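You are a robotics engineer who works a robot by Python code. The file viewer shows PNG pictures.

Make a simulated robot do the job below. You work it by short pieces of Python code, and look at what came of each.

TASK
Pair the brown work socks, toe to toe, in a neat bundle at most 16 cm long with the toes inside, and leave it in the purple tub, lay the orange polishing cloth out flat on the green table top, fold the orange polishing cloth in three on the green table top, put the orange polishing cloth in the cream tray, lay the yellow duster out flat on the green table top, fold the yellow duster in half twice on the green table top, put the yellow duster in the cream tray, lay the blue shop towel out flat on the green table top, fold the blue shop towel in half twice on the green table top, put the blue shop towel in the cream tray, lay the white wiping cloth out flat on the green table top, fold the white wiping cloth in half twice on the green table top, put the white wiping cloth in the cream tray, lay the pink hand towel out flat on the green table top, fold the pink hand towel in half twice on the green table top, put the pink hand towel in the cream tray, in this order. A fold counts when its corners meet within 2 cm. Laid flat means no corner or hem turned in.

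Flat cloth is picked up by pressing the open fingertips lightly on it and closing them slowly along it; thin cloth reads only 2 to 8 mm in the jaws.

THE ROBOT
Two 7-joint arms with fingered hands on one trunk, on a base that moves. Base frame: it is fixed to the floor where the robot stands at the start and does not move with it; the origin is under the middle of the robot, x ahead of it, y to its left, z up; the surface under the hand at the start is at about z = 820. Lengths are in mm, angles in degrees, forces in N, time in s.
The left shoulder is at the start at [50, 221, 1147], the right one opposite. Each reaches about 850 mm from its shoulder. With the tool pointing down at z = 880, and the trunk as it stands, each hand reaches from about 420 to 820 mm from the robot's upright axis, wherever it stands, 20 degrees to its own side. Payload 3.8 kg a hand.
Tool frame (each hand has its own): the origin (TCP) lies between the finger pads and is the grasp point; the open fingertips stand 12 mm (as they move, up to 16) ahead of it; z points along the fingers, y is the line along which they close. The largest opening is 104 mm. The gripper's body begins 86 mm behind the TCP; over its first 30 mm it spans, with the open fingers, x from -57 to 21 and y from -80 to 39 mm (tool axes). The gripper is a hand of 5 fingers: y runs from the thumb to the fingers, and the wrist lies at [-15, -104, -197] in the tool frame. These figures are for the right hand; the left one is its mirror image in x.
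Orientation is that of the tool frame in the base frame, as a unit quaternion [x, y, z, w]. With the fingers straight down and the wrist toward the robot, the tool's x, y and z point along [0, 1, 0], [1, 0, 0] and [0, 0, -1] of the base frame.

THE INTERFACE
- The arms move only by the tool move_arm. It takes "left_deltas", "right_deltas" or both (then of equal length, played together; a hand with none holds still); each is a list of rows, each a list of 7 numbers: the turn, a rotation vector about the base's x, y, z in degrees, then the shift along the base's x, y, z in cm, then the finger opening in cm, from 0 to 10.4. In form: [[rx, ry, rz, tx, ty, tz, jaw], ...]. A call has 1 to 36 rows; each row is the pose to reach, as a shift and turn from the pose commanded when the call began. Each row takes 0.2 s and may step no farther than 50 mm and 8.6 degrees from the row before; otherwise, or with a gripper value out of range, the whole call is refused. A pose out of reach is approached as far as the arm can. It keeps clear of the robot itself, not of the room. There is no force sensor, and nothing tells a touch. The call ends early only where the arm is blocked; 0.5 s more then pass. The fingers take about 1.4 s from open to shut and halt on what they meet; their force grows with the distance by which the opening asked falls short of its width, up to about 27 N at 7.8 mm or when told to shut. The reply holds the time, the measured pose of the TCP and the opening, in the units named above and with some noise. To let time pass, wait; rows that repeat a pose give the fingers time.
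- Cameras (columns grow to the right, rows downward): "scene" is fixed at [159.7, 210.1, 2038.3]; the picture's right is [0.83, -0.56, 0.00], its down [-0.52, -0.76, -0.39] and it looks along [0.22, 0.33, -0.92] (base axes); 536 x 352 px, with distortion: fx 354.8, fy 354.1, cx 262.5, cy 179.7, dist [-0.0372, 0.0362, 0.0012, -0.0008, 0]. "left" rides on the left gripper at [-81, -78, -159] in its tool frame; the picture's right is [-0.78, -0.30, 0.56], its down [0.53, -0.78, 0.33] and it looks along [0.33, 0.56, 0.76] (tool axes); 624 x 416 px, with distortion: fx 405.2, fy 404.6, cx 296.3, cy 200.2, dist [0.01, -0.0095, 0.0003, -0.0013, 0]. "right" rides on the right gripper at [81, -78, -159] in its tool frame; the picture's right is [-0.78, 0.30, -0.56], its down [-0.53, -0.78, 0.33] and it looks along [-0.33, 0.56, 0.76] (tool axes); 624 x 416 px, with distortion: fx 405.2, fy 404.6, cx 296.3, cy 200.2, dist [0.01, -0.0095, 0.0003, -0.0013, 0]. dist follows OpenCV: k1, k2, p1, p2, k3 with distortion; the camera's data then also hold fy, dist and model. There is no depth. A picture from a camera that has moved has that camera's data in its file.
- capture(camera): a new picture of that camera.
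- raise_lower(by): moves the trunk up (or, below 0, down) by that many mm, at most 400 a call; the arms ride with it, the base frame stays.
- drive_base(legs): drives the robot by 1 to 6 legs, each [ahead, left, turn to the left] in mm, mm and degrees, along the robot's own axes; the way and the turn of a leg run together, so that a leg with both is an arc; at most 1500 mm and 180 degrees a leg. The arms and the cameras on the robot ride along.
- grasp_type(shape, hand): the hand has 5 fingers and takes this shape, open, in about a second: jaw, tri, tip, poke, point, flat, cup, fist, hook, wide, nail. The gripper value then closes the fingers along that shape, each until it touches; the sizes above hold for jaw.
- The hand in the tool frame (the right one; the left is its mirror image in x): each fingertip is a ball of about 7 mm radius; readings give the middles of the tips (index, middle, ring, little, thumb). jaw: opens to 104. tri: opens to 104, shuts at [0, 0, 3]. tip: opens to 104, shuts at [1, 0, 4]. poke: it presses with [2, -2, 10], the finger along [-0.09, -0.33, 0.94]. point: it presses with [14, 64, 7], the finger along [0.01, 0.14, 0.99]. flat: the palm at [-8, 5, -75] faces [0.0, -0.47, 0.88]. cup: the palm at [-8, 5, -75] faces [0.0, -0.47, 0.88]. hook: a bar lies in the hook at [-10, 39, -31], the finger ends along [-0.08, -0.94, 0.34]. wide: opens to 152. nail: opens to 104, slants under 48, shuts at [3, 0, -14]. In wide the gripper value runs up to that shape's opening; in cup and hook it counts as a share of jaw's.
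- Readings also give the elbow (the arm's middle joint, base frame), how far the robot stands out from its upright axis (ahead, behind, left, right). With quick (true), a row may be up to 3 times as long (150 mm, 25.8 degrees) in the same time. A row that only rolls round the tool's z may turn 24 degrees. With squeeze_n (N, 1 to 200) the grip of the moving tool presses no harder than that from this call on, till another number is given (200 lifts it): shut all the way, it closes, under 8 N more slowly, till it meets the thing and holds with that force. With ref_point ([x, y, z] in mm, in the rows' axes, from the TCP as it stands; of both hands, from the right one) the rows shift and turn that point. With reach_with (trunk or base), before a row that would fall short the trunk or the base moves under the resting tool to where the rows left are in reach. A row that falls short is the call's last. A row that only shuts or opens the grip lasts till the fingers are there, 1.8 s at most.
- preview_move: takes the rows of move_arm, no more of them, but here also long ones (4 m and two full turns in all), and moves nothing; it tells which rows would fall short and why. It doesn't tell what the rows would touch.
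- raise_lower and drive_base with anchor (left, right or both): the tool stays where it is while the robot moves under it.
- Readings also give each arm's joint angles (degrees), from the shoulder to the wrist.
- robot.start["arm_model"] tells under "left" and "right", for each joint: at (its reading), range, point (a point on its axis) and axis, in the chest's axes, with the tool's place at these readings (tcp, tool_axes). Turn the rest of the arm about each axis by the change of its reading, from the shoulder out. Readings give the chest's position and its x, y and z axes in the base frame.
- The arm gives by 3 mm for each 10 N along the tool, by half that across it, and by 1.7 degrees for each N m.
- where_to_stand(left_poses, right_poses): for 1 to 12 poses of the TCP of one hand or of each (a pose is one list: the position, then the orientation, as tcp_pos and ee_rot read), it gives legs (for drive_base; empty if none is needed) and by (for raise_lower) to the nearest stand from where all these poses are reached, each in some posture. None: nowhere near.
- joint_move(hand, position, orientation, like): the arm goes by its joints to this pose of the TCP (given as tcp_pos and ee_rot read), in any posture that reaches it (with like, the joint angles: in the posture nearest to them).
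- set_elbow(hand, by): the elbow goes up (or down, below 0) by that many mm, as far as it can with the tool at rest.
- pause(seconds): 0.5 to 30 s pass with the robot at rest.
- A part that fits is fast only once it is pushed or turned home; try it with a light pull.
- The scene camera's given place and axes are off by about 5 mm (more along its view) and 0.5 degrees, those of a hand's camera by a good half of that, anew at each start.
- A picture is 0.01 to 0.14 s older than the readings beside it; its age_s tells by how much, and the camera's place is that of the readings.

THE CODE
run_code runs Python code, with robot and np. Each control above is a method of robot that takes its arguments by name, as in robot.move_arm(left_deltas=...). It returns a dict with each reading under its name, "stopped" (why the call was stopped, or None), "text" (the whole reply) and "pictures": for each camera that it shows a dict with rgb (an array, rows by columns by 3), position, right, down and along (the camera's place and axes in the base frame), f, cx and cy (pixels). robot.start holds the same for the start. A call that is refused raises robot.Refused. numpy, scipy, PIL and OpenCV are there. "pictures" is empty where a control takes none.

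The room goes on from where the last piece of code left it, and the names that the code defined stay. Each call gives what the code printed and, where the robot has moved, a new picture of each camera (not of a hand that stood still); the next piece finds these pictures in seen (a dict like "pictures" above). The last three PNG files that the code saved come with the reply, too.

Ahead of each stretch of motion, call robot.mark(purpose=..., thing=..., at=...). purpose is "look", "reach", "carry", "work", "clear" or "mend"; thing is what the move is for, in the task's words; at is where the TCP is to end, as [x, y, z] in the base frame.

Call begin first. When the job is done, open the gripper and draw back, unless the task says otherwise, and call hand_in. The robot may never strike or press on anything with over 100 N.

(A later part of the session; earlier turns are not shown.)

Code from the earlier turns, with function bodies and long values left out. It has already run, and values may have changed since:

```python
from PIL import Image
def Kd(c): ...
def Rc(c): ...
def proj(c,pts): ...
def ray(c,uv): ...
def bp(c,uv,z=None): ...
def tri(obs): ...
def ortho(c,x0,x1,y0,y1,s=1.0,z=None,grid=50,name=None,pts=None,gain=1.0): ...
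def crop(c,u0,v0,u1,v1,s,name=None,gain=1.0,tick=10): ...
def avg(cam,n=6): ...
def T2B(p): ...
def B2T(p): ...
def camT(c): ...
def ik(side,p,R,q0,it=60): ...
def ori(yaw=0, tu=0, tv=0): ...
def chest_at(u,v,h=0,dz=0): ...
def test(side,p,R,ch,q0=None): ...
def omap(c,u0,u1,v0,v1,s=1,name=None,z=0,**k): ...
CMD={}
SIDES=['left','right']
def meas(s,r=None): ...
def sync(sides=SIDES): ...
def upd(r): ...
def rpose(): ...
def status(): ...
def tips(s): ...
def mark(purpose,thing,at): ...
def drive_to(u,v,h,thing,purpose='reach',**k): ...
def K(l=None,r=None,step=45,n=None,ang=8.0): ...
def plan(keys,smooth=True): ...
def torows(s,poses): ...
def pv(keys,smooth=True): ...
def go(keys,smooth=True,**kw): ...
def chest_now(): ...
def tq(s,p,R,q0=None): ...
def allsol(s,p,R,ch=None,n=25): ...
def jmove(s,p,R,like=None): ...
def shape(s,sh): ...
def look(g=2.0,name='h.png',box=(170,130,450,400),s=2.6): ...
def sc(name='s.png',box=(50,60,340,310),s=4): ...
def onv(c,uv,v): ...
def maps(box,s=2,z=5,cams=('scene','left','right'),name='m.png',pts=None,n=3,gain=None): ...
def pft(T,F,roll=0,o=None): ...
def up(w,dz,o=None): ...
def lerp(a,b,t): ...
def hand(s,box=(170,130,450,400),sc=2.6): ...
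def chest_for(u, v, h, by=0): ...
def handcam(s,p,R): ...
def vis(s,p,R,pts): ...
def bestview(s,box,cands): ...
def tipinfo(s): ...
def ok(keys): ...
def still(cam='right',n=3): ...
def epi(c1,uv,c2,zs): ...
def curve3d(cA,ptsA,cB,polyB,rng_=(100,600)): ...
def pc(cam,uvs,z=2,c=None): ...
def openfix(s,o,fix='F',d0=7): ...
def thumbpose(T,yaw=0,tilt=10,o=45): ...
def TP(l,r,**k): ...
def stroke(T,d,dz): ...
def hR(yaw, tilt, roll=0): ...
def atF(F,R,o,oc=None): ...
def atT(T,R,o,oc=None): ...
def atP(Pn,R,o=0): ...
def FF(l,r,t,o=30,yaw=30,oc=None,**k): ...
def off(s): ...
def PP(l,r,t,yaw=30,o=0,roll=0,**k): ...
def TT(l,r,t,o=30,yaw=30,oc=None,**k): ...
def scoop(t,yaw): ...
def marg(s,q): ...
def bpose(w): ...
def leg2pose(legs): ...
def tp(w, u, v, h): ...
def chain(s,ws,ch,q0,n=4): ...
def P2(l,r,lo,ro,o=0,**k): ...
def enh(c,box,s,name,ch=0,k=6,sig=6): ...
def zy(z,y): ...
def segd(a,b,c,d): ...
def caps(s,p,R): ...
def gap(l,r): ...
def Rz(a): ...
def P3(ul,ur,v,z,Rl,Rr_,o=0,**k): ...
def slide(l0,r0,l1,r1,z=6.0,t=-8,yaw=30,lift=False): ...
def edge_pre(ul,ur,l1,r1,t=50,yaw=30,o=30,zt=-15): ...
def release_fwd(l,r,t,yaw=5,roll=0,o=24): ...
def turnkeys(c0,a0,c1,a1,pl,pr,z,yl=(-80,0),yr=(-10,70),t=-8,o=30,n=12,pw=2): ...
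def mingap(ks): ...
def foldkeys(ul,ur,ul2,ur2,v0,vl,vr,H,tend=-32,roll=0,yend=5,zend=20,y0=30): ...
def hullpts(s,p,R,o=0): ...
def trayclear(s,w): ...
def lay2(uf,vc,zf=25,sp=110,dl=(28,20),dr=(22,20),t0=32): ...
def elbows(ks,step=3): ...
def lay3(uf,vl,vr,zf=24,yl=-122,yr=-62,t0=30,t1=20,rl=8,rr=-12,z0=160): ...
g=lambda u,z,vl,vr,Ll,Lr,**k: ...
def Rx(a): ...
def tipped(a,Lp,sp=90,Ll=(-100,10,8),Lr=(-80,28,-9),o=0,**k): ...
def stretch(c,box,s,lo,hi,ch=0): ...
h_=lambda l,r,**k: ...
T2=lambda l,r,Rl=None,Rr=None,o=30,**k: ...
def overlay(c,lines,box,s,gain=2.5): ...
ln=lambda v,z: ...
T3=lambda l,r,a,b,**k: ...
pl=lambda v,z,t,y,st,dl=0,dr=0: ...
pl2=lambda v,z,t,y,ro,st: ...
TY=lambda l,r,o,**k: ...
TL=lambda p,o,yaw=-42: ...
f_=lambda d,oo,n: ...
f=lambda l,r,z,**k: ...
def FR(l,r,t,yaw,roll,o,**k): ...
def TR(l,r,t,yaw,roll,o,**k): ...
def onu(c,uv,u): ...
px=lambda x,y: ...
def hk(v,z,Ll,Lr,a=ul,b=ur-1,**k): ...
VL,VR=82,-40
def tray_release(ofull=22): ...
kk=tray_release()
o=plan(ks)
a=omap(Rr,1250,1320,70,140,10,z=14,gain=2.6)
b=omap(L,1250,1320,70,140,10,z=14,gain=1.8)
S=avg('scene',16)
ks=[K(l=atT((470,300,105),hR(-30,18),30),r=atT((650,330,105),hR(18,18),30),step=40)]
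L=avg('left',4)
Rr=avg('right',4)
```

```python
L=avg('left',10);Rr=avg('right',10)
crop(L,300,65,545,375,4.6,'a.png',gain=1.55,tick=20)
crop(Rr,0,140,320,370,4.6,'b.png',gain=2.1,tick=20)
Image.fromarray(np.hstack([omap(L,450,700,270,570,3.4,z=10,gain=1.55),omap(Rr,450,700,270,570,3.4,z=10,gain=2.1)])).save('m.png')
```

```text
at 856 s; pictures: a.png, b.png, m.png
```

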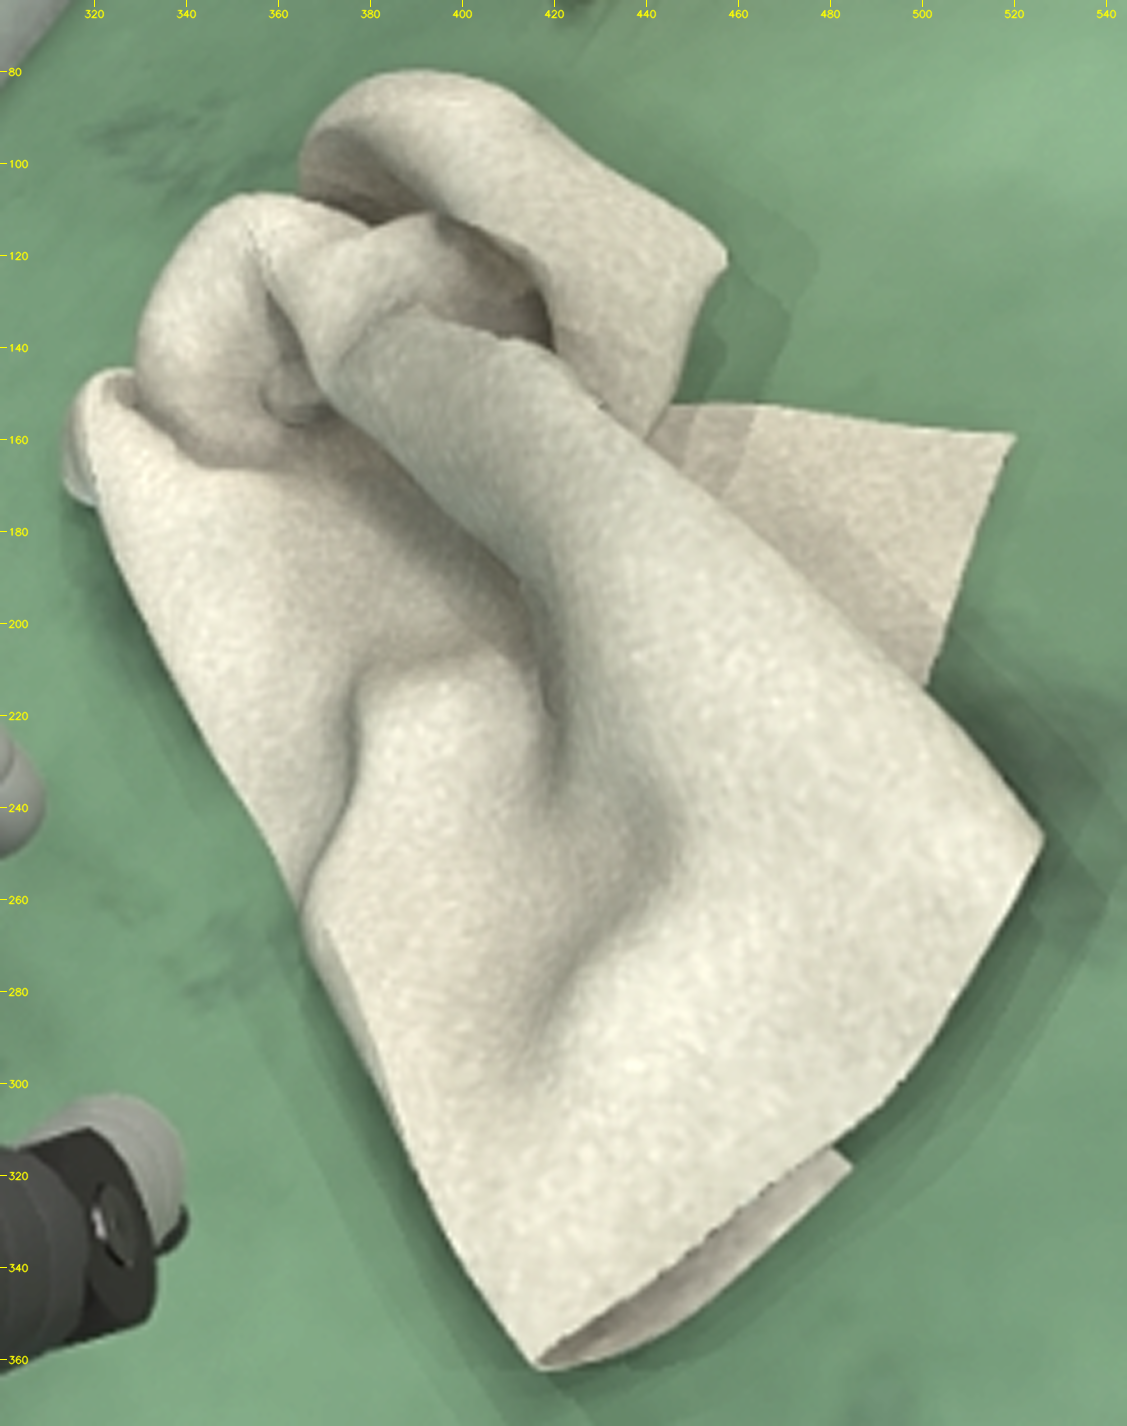

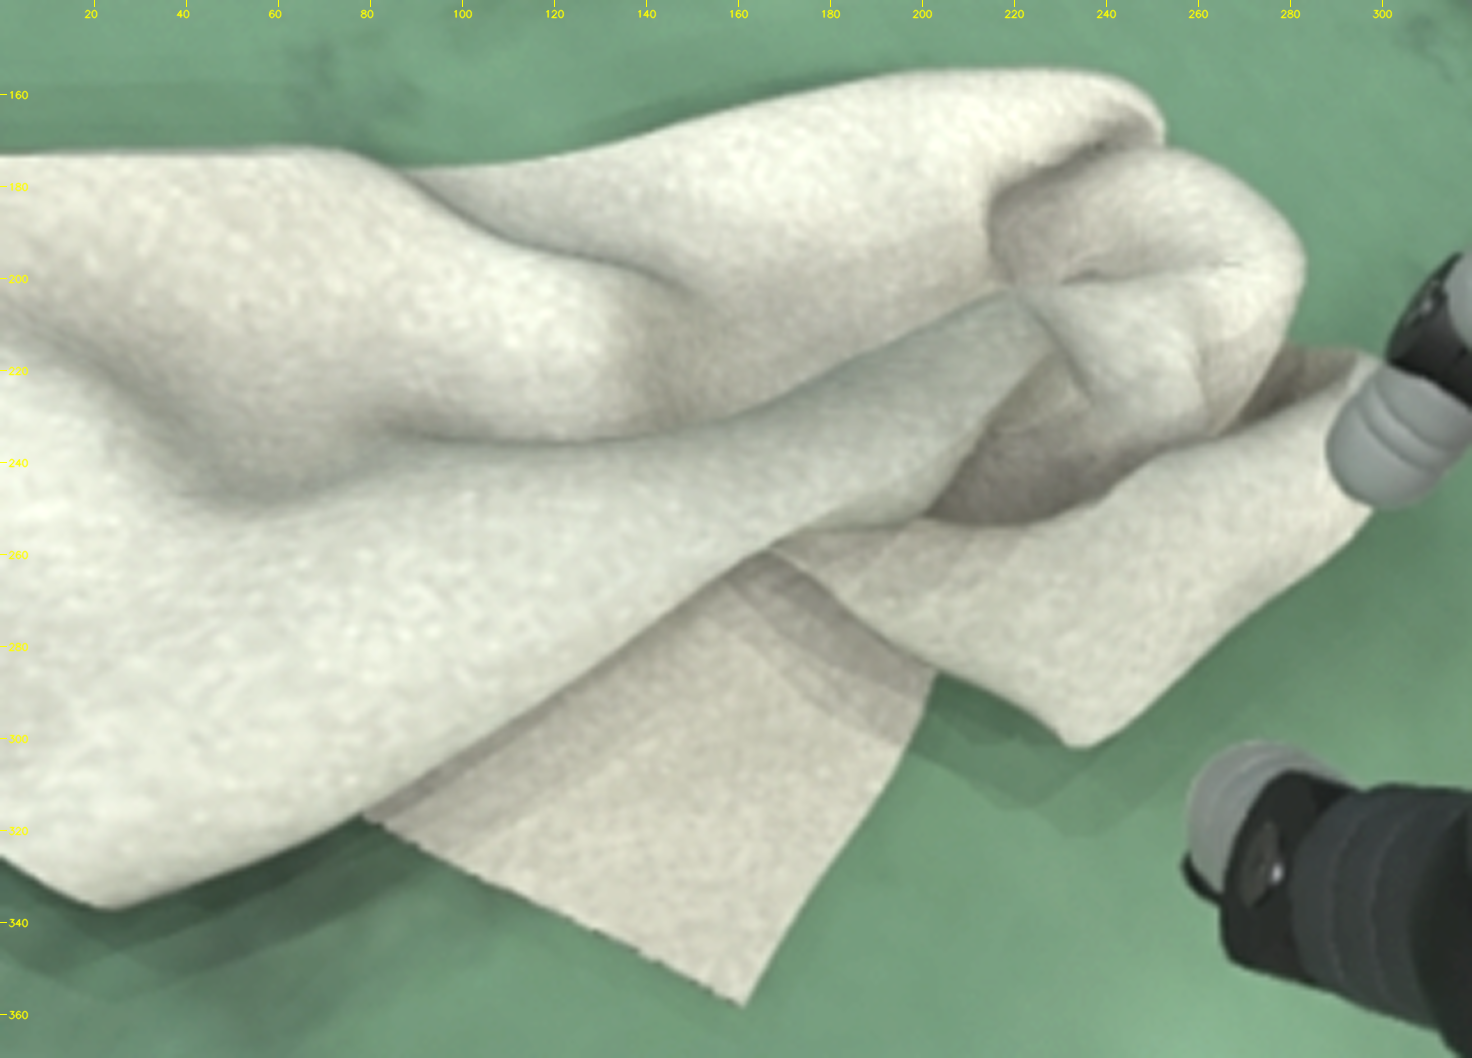

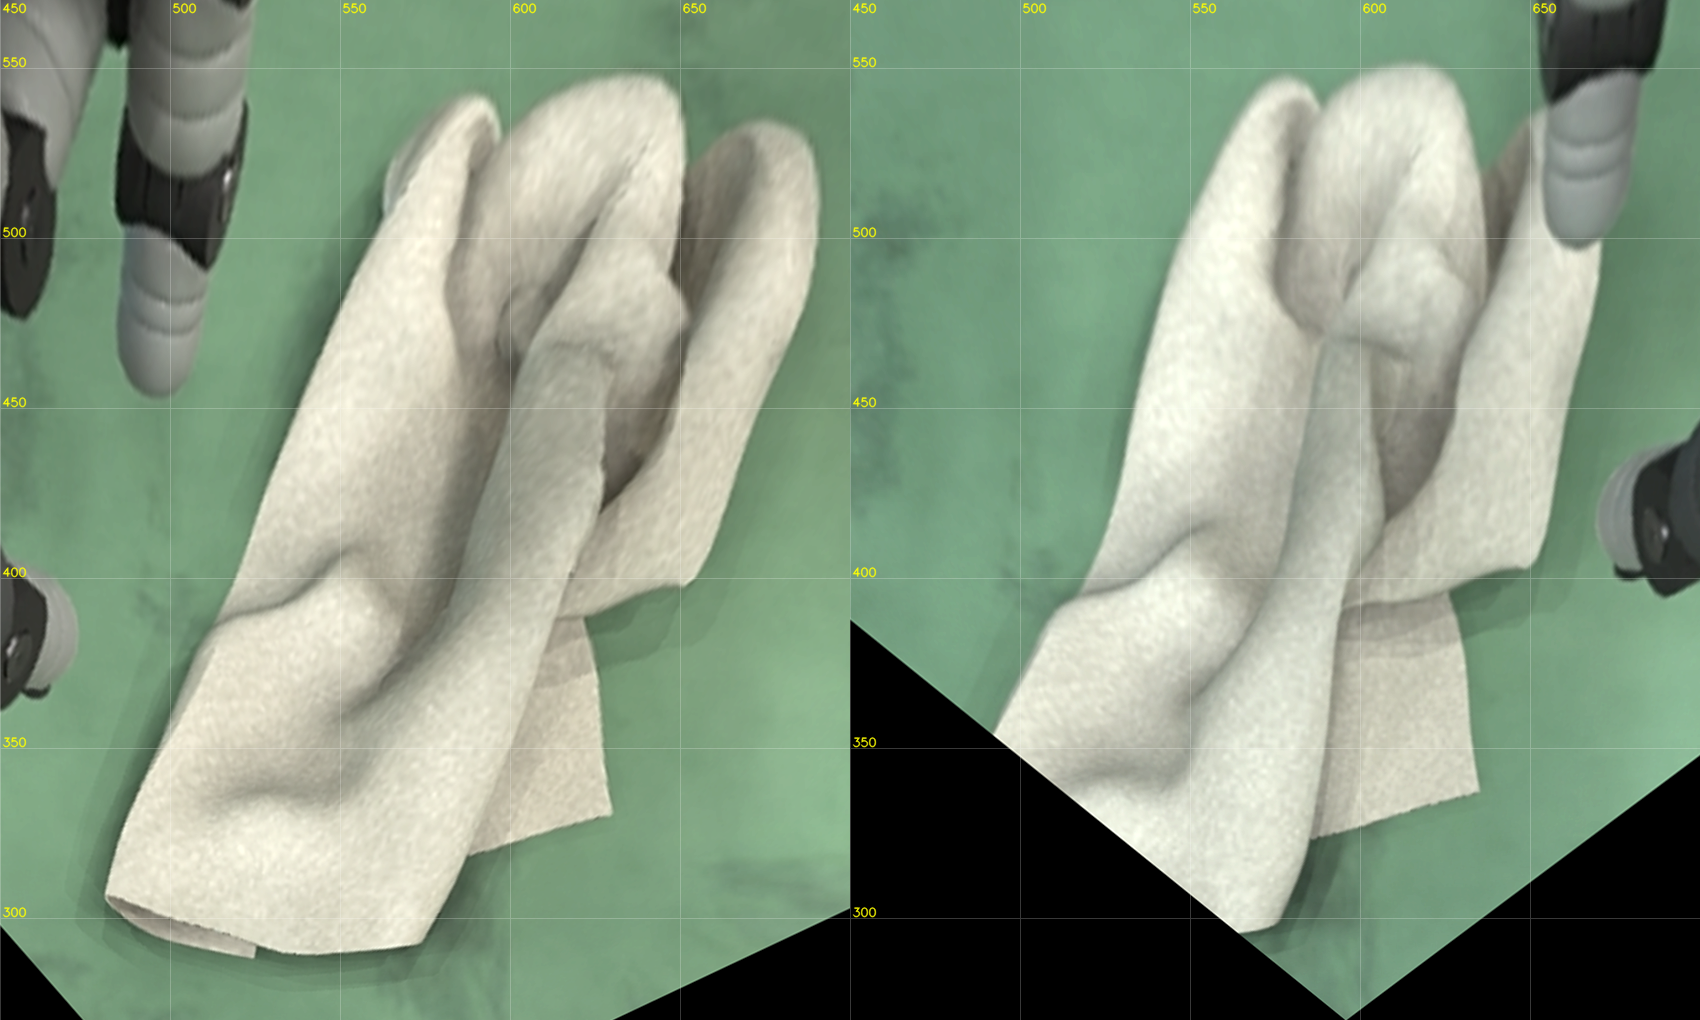

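```python
Lt,Rt_=camT(L),camT(Rr)
for n,a,b in [('B',(520.5,159.3),(161.5,358)),('ridge',(526,247),(21,337)),('lobe',(457,121),(235,302)),('apex',(372,147),(219,203))]:
    p,e=tri([(Lt,[a]),(Rt_,[b])]); print(n,p.round(1),e)
print(Lt['position'].round(),Rt_['position'].round())
for z in (1,6,12,20):
    print(z,pc('left',[(485,318),(417,361),(450,337),(481,313),(500,296),(526,247)],z,L).tolist())
l=atT((505,298,14),hR(-30,42),34); 
for y,t in [(20,42),(30,42),(25,35)]:
    r=atP((590,295,45),hR(y,t)); r0=atT((563,300,12),hR(y,t),34)
    print(y,t,gap(l,r)[0],tq('left',*l[:2])[1:],tq('right',*r0[:2])[1:],gap(atT((480,270,50),hR(-30,35),34),r0)[0])
```

```text
B [637.2 341.4  -2. ] [2.5, 2.5]
ridge [574.9 297.6   5. ] [2.1, 2.1]
lobe [650.9 399.2  12.9] [2.3, 2.3]
apex [592.8 429.5  42.1] [2.4, 2.4]
[490. 170. 240.] [606. 207. 241.]
1 [[526.1, 292.8], [481.3, 311.3], [505.1, 303.2], [527.5, 296.4], [542.0, 293.1], [576.6, 297.5]]
6 [[525.4, 290.2], [481.5, 308.3], [504.8, 300.4], [526.7, 293.8], [541.0, 290.5], [574.8, 294.8]]
12 [[524.5, 287.2], [481.8, 304.8], [504.4, 297.1], [525.8, 290.6], [539.7, 287.5], [572.6, 291.6]]
20 [[523.3, 283.0], [482.1, 300.0], [504.0, 292.6], [524.5, 286.4], [538.0, 283.3], [569.7, 287.3]]
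20 42 (25, 'cam', 'cam') (np.float64(0.0), np.float64(0.0), array([163., -96., 109.])) (np.float64(0.0), np.float64(0.0), array([ 811., -156.,  157.])) (29, 'cam', 'cam')
30 42 (56, 'thumb', 'thumb') (np.float64(0.0), np.float64(0.0), array([163., -96., 109.])) (np.float64(0.0), np.float64(0.0), array([ 824., -145.,  177.])) (49, 'thumb', 'palm')
25 35 (42, 'cam', 'cam') (np.float64(0.0), np.float64(0.0), array([163., -96., 109.])) (np.float64(0.0), np.float64(0.0), array([ 829., -127.,  197.])) (28, 'cam', 'cam')
at 856 s; pictures: none, as the robot has not moved
```

```python
mark('reach','white wiping cloth',(570,285,30))
ks=[K(l=atT((472,272,55),hR(-30,34),32),r=atT((610,280,60),hR(18,32),32),step=30),K(l=atT((478,268,24),hR(-30,42),34),r=atT((572,264,14),hR(18,42),34),step=18)]
print(mingap(ks),elbows(ks)); assert ok(ks)
go(ks)
for s in SIDES: tipinfo(s)
status()
L2=avg('left',6);R2=avg('right',6)
Image.fromarray(np.vstack([crop(L2,250,90,624,380,3.6,gain=1.7,tick=20),crop(R2,0,90,374,380,3.6,gain=2.2,tick=20)])).save('h.png')
```

```text
((20, 'cam', 'cam'), 6) {'left': [165, 126, 107, 109], 'right': [276, 220, 157, 153]}
left open 34.6 err [-0.6 -1.3 -0.2] tool [[-1.0, 23.3, 4.0], [0.1, -25.0, 3.4]] F,T [[496.2, 297.2, 54.6], [477.2, 266.3, 22.7]]
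right open 32.3 err [ 2.3 -0.2  0.9] tool [[0.5, 22.5, 4.1], [-0.9, -25.0, 3.1]] F,T [[562.8, 297.2, 45.1], [575.4, 263.5, 14.1]]
t 859.0 robot uvh [ 398.5 -299.7   -0.8] chest [ 400. -297.  359.] pitch 6.4 out [609.0, 363.0, 338.0, 512.0]
left [485.3 280.4  42. ] err [-0.6 -1.3 -0.2] 0.2 open 34.6 tip q [ 28.  12. -45.  93. -15. -26.  39.] elb [ 137. -129.   90.]
right [569.3 278.9  33.1] err [ 2.3 -0.2  0.9] 0.2 open 32.3 tip q [ 24.  50. -44. 105. -29. -21.  80.] elb [ 833. -180.  165.]
at 859 s; pictures: scene, right, left
```

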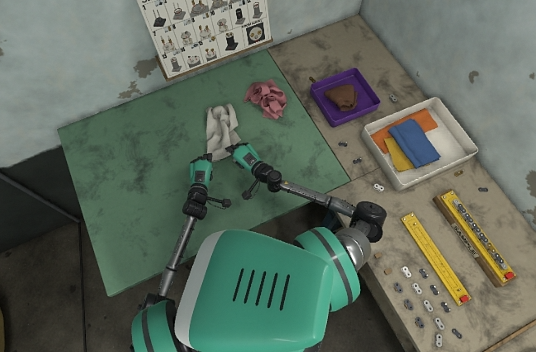

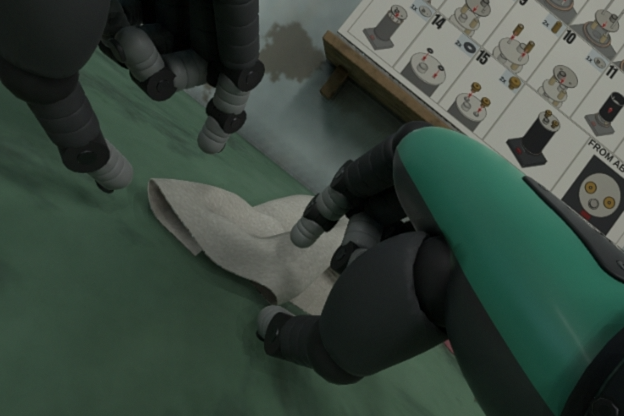

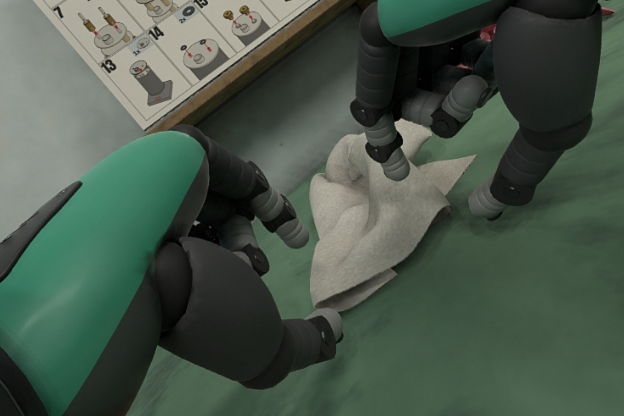

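```python
a=crop(L2,290,130,490,330,5.5,gain=1.7,tick=20);b=crop(R2,130,140,330,340,5.5,gain=2.2,tick=20)
Image.fromarray(np.hstack([a,b])).save('h2.png')
print(camT(L2)['position'].round(),camT(R2)['position'].round())
```

```text
[473.  99. 107.] [542.  98.  99.]
at 859 s; pictures: none, as the robot has not moved
```

```python
import os,glob
print(os.getcwd(),[(f,os.path.getsize(f)) for f in sorted(glob.glob('*.png'),key=os.path.getmtime)[-6:]],len(glob.glob('*.png')))
Image.fromarray(a).save('a.png');Image.fromarray(b).save('b.png')
```

```text
/workdir/runs/start0 [('w.png', 607017), ('a.png', 1006990), ('b.png', 955451), ('m.png', 1148208), ('h.png', 1900963), ('h2.png', 1464181)] 15
at 859 s; pictures: a.png, b.png
```

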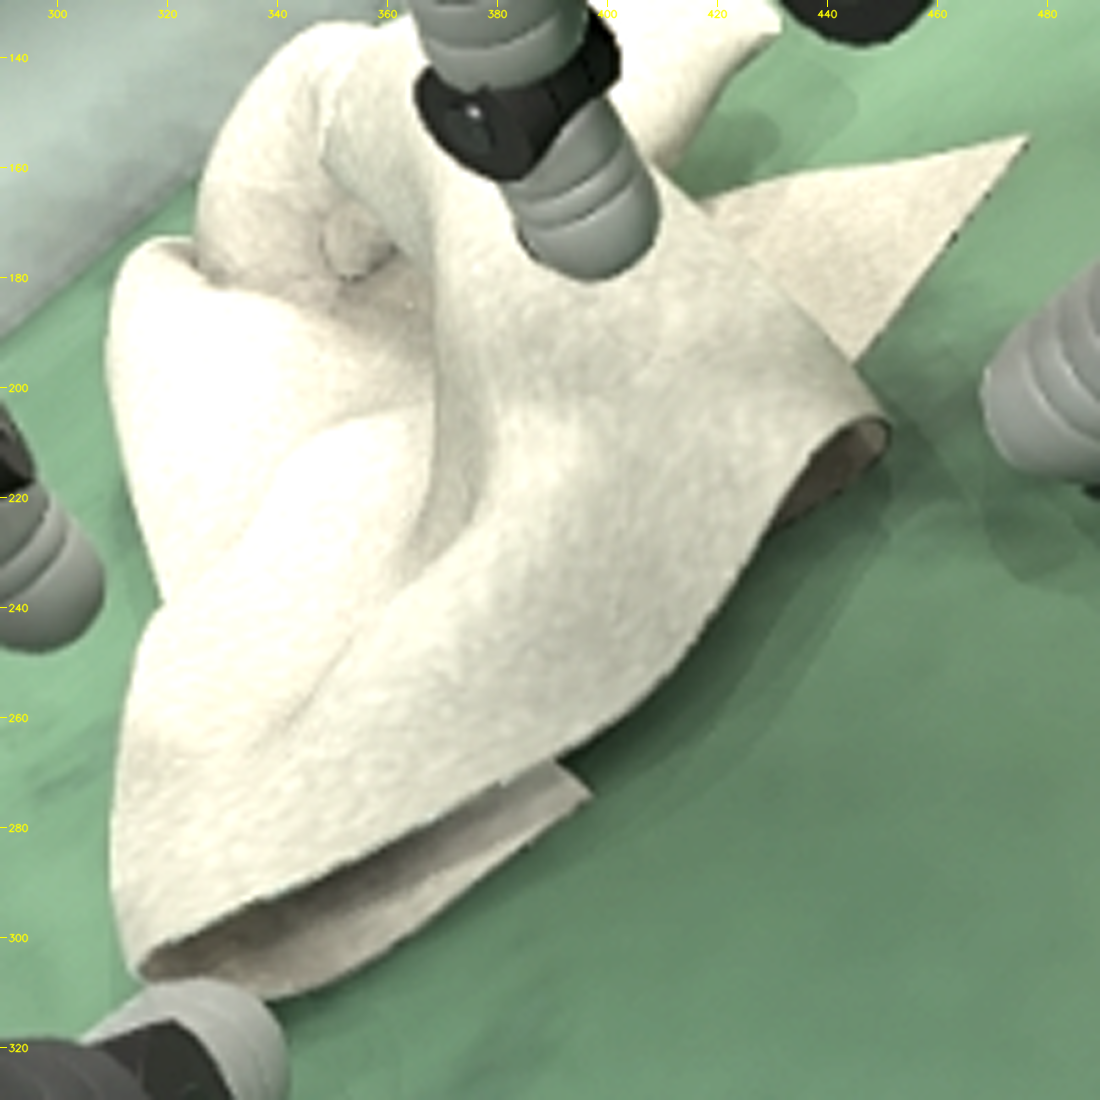

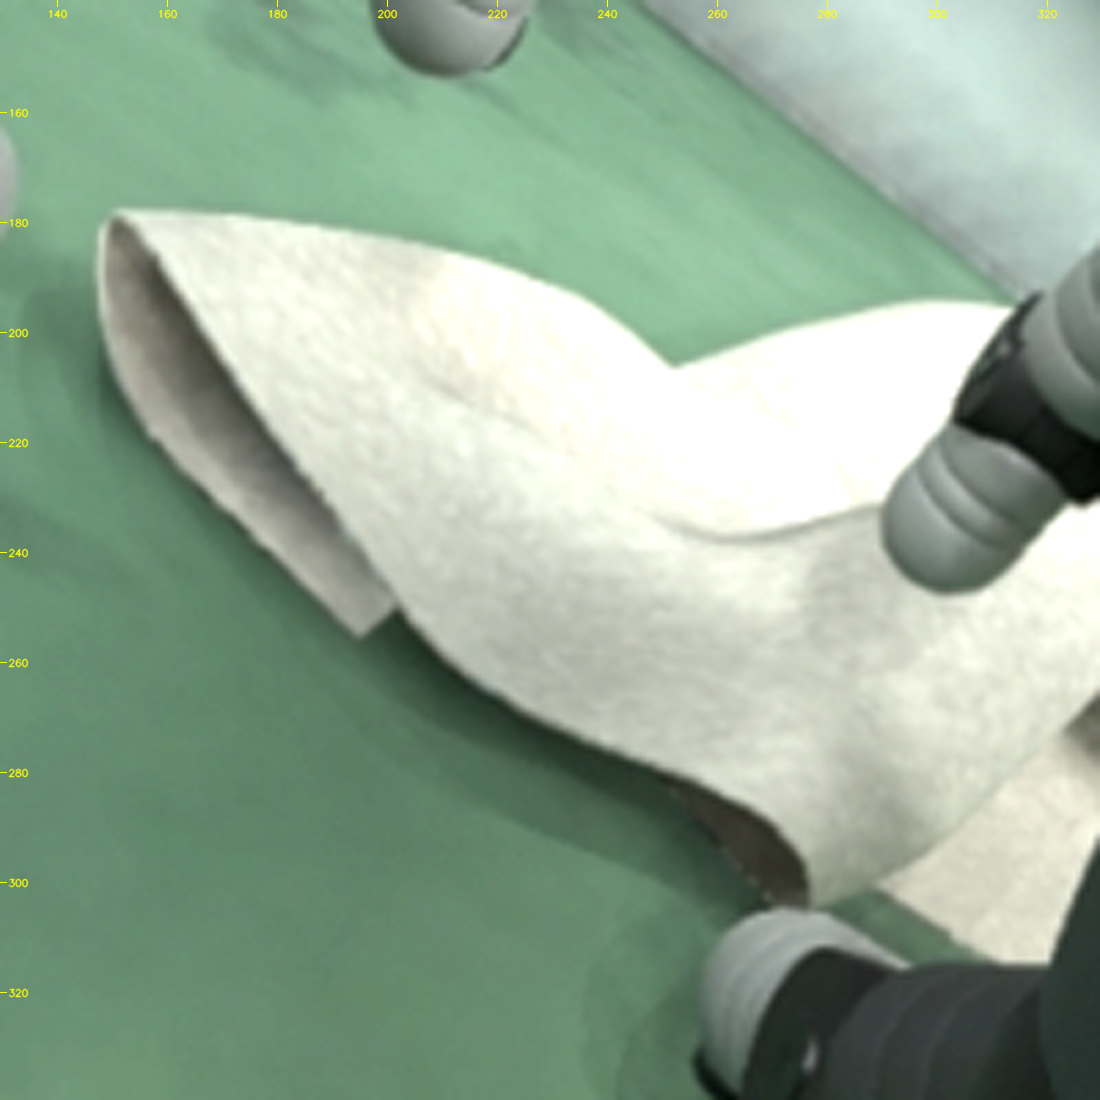

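```python
L2t,R2t=camT(L2),camT(R2)
print('A',tri([(Lt,[(485,318)]),(L2t,[(397,274)])]),tri([(R2t,[(195,255)]),(L2t,[(397,274)])]))
print('fold',tri([(Lt,[(416.5,361)]),(L2t,[(315,305.5)])]),tri([(R2t,[(150.5,178.5)]),(L2t,[(315,305.5)])]))
print('B',tri([(Lt,[(520.5,159.3)]),(L2t,[(476.5,154)])]))
print('ridge',tri([(Lt,[(526,247)]),(L2t,[(450.5,207)])]))
# top hem: lines in L2, found by crossing with the first view's hem curve
hem1=np.array([(417,361),(430,351),(445,340),(463,326),(481,313),(492,304),(500,295),(512,274),(520,259),(526,247)],float)
from scipy.interpolate import interp1d
h1=interp1d(np.arange(len(hem1)),hem1,axis=0)(np.linspace(0,len(hem1)-1,200))
for uv in [(322,302),(335,294),(352,286),(372,276),(390,268),(405,257),(420,240),(430,224),(437,212),(445,206)]:
    best=min(((sum(tri([(Lt,[q]),(L2t,[uv])])[1]),i) for i,q in enumerate(h1)))
    print(uv,tri([(Lt,[h1[best[1]]]),(L2t,[uv])])[0].round(1),best[0])
print('flap',pc('left',[(335,311),(350,308),(365,299),(397,274)],1.5,L2).tolist())
```

```text
A (array([525.75894996, 292.78281183,   1.20459512]), [0.4, 0.4]) (array([525.16617371, 291.73840693,   3.77007269]), [1.7, 1.7])
fold (array([481.68529637, 303.09178822,  15.24232053]), [0.0, 0.0]) (array([481.80294184, 300.45541326,  18.27306336]), [1.7, 1.7])
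B (array([634.32143891, 336.20481183,   1.6960438 ]), [0.7, 0.7])
ridge (array([573.8830459 , 294.02597229,   7.66877892]), [0.3, 0.3])
(322, 302) [485.6 302.2  14.4] 0.0
(335, 294) [493.4 300.2  13.7] 0.2
(352, 286) [503.1 298.4  11.2] 0.2
(372, 276) [514.7 296.4   8.5] 0.0
(390, 268) [524.8 294.6   5.6] 0.0
(405, 257) [534.4 291.8   5.8] 0.0
(420, 240) [546.5 290.6   7.6] 0.2
(430, 224) [556.1 290.   10.7] 0.0
(437, 212) [563.2 289.7  13.2] 0.0
(445, 206) [569.8 291.3  11.8] 0.0
flap [[488.6, 310.2], [495.1, 300.7], [504.0, 296.5], [525.3, 292.3]]
at 859 s; pictures: none, as the robot has not moved
```

```python
for a_,b_ in [((-35,32),(12,38)),((-40,30),(10,38)),((-40,34),(15,40)),((-45,34),(5,38))]:
    k=T3((538,304,8),(618,351,8),a_,b_); print(a_,b_,gap(k['left'],k['right'])[:2],tq('left',*k['left'][:2])[1:],tq('right',*k['right'][:2])[1:])
A_,B_=(-40,32),(12,38)
ks=[T3((520,290,34),(610,325,40),A_,B_,step=25),T3((538,304,22),(618,351,22),A_,B_,step=15),T3((538,304,7),(618,351,7),A_,B_,step=4.1),T3((538,304,7),(618,351,7),A_,B_,n=1),
    T3((520,272,7),(640,290,7),(-37,32),(14,36),step=12),T3((470,190,7),(615,195,7),(-33,30),(22,32),step=14)]
print(mingap(ks),elbows(ks),ok(ks))
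```

```text
(-35, 32) (12, 38) [(1, 'cam', 'cam'), (13, 'stalk', 'cam')] (np.float64(0.0), np.float64(0.0), array([175., -45., 150.])) (np.float64(0.0), np.float64(0.0), array([ 811., -121.,  179.]))
(-40, 30) (10, 38) [(5, 'cam', 'cam'), (17, 'stalk', 'cam')] (np.float64(0.0), np.float64(0.0), array([166., -30., 166.])) (np.float64(0.0), np.float64(0.0), array([ 808., -123.,  175.]))
(-40, 34) (15, 40) [(21, 'cam', 'cam'), (33, 'stalk', 'cam')] (np.float64(0.0), np.float64(0.0), array([163., -40., 155.])) (np.float64(0.0), np.float64(0.0), array([ 811., -126.,  176.]))
(-45, 34) (5, 38) [(10, 'cam', 'cam'), (22, 'stalk', 'cam')] (np.float64(0.0), np.float64(0.0), array([153., -26., 173.])) (np.float64(0.0), np.float64(0.0), array([ 798., -125.,  164.]))
((11, 'cam', 'cam'), 6) {'left': [112, 163, 169, 166, 164, 153, 141, 131, 120, 116], 'right': [174, 189, 179, 169, 169, 176, 186, 199, 211, 213]} True
at 859 s; pictures: scene
```

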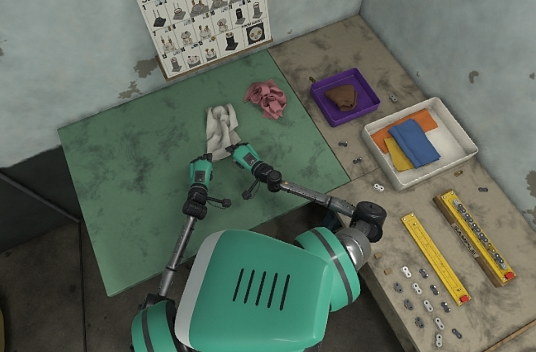

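```python
A_,B_=(-42,33),(15,39); z=7.4
mark('reach','white wiping cloth',(613,369,26))
ks=[T3((518,290,34),(612,322,40),A_,B_,step=25),T3((538,304,22),(618,351,22),A_,B_,step=15),T3((538,304,z),(618,351,z),A_,B_,step=4.1),T3((538,304,z),(618,351,z),A_,B_,n=1)]
print(mingap(ks)); assert ok(ks)
go(ks)
for s in SIDES: tipinfo(s)
mark('work','white wiping cloth',(632,235,26))
ks=[T3((522,272,z),(640,292,z),(-38,32),(16,36),step=12),T3((492,212,z),(640,218,z),(-34,30),(20,33),step=12)]
print(mingap(ks)); assert ok(ks)
go(ks)
for s in SIDES: tipinfo(s)
L=avg('left',3);Rr=avg('right',3);S=avg('scene',4)
Image.fromarray(np.hstack([crop(L,200,0,624,416,1.9,gain=1.6,tick=0),crop(Rr,0,0,424,416,1.9,gain=2.1,tick=0)])).save('h.png')
Image.fromarray(omap(S,380,740,150,560,2.5,z=6,gain=1.25)).save('m.png')
```

```text
((25, 'cam', 'cam'), 5)
left open 28.3 err [ 0.6 -0.7  1.4] tool [[0.1, 23.1, 4.7], [0.0, -20.7, 1.9]] F,T [[564.4, 332.3, 31.9], [539.1, 303.7, 10.3]]
right open 29.7 err [ 1.2 -0.4  1.8] tool [[0.6, 21.6, 3.9], [0.0, -21.8, 3.5]] F,T [[609.7, 383.7, 35.9], [619.1, 351.2, 8.8]]
((29, 'cam', 'cam'), 0)
left open 27.1 err [ 1.3 -0.8  3.1] tool [[0.1, 23.1, 4.7], [0.1, -23.2, 2.9]] F,T [[515.6, 244.4, 31.6], [492.7, 210.5, 9.8]]
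right open 27.5 err [ 1.  -1.7  4.2] tool [[0.6, 21.6, 3.9], [0.1, -23.5, 4.2]] F,T [[627.7, 250.9, 34.5], [641.2, 215.7, 9.7]]
at 865 s; pictures: scene, right, left, h.png, m.png
```

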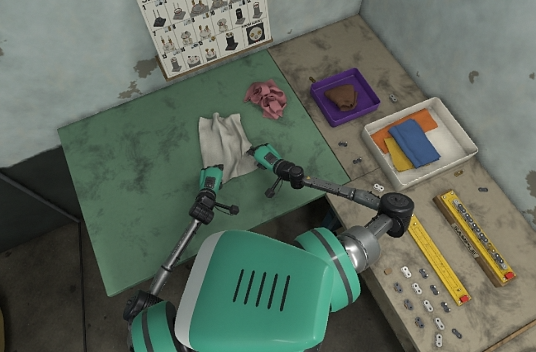

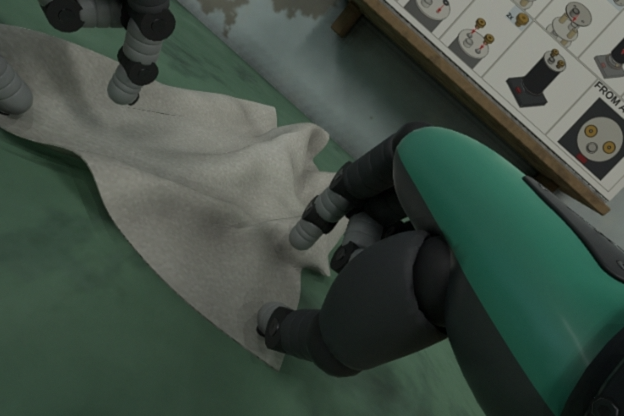

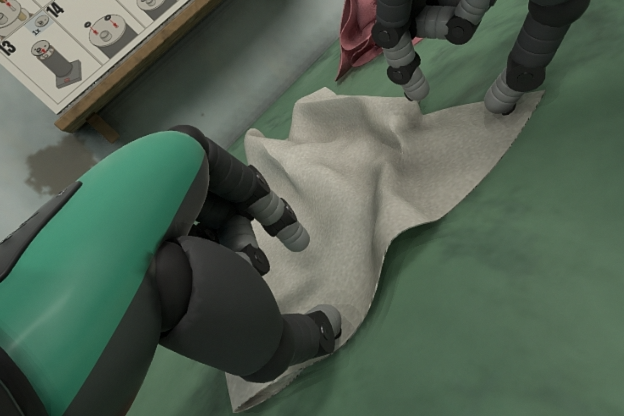

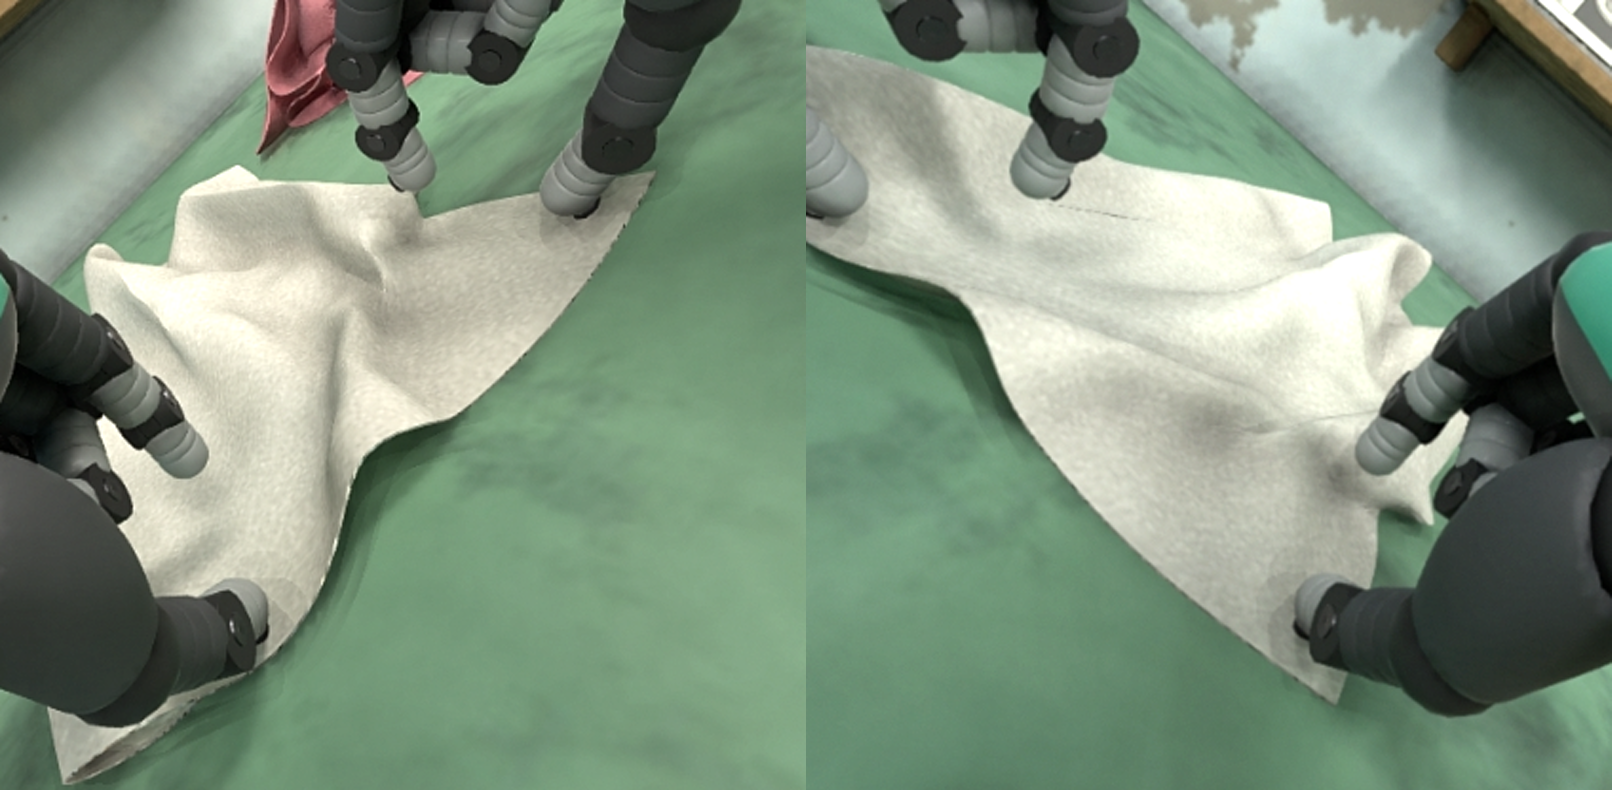

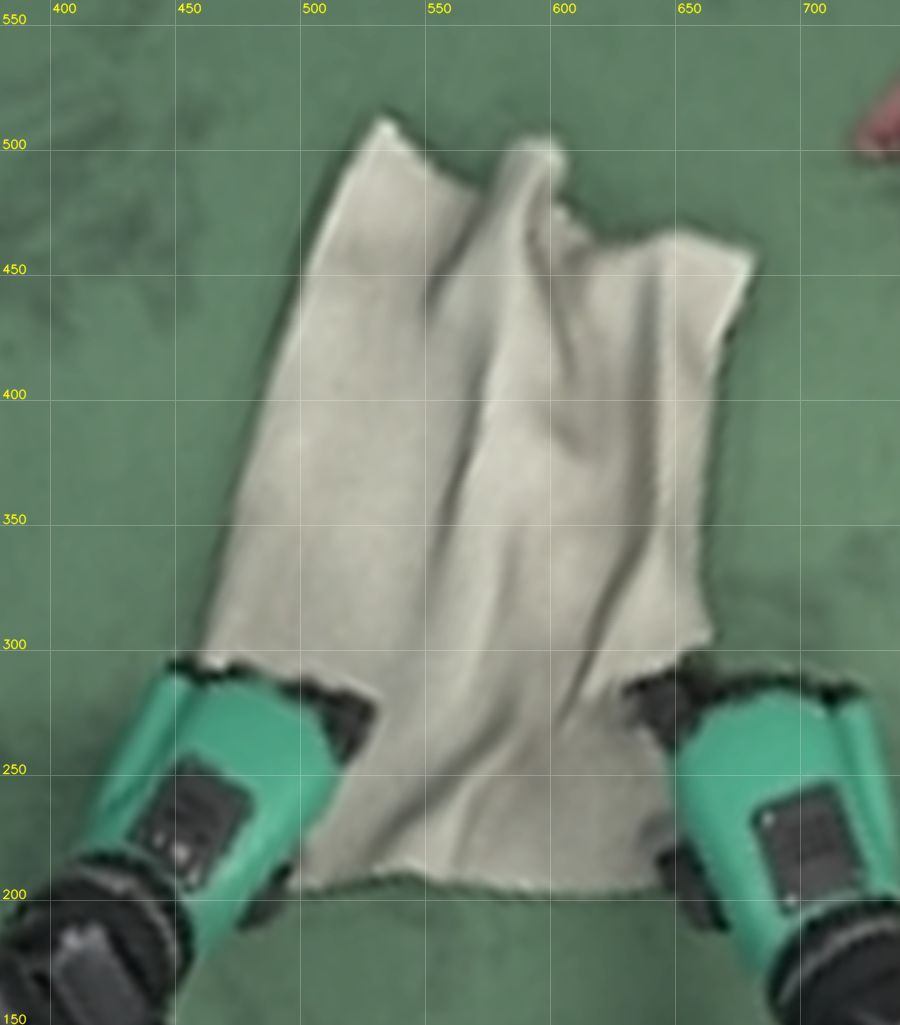

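```python
mark('work','white wiping cloth',(515,50,22))
ks=[T3((440,130,z),(592,134,z),(-32,29),(25,31),step=16),T3((378,36,z),(532,39,z),(-30,28),(28,28),step=16)]
print(mingap(ks),elbows(ks)); assert ok(ks)
k2=ks+[TT((366,-32,-19),(530,-32,-19),50,n=5),TT((372,-10,-19),(524,-10,-19),50,n=3)]
print(ok(k2),elbows(k2))
go(ks)
for s in SIDES: tipinfo(s)
L=avg('left',3);Rr=avg('right',3);S=avg('scene',4)
Image.fromarray(np.hstack([crop(L,200,0,624,416,1.9,gain=1.6,tick=0),crop(Rr,0,0,424,416,1.9,gain=2.1,tick=0)])).save('h.png')
Image.fromarray(omap(S,270,660,-30,400,2.2,z=6,gain=1.25)).save('m.png')
```

```text
((77, 'cam', 'cam'), 0) {'left': [107, 102, 101, 105, 117, 131], 'right': [235, 239, 244, 247, 247, 245]}
True {'left': [107, 102, 101, 107, 119, 139, 166, 164, 161], 'right': [235, 239, 244, 241, 236, 251, 255, 245, 241]}
left open 31.1 err [ 1.1 -0.1  3.6] tool [[-0.1, 21.1, 4.3], [0.1, -23.2, 2.9]] F,T [[398.5, 69.4, 30.2], [378.5, 35.2, 10.3]]
right open 29.8 err [ 1.8 -0.6  2.8] tool [[0.6, 21.6, 3.9], [0.2, -22.1, 2.9]] F,T [[515.0, 72.6, 29.7], [533.6, 38.2, 10.2]]
at 869 s; pictures: scene, right, left, h.png, m.png
```

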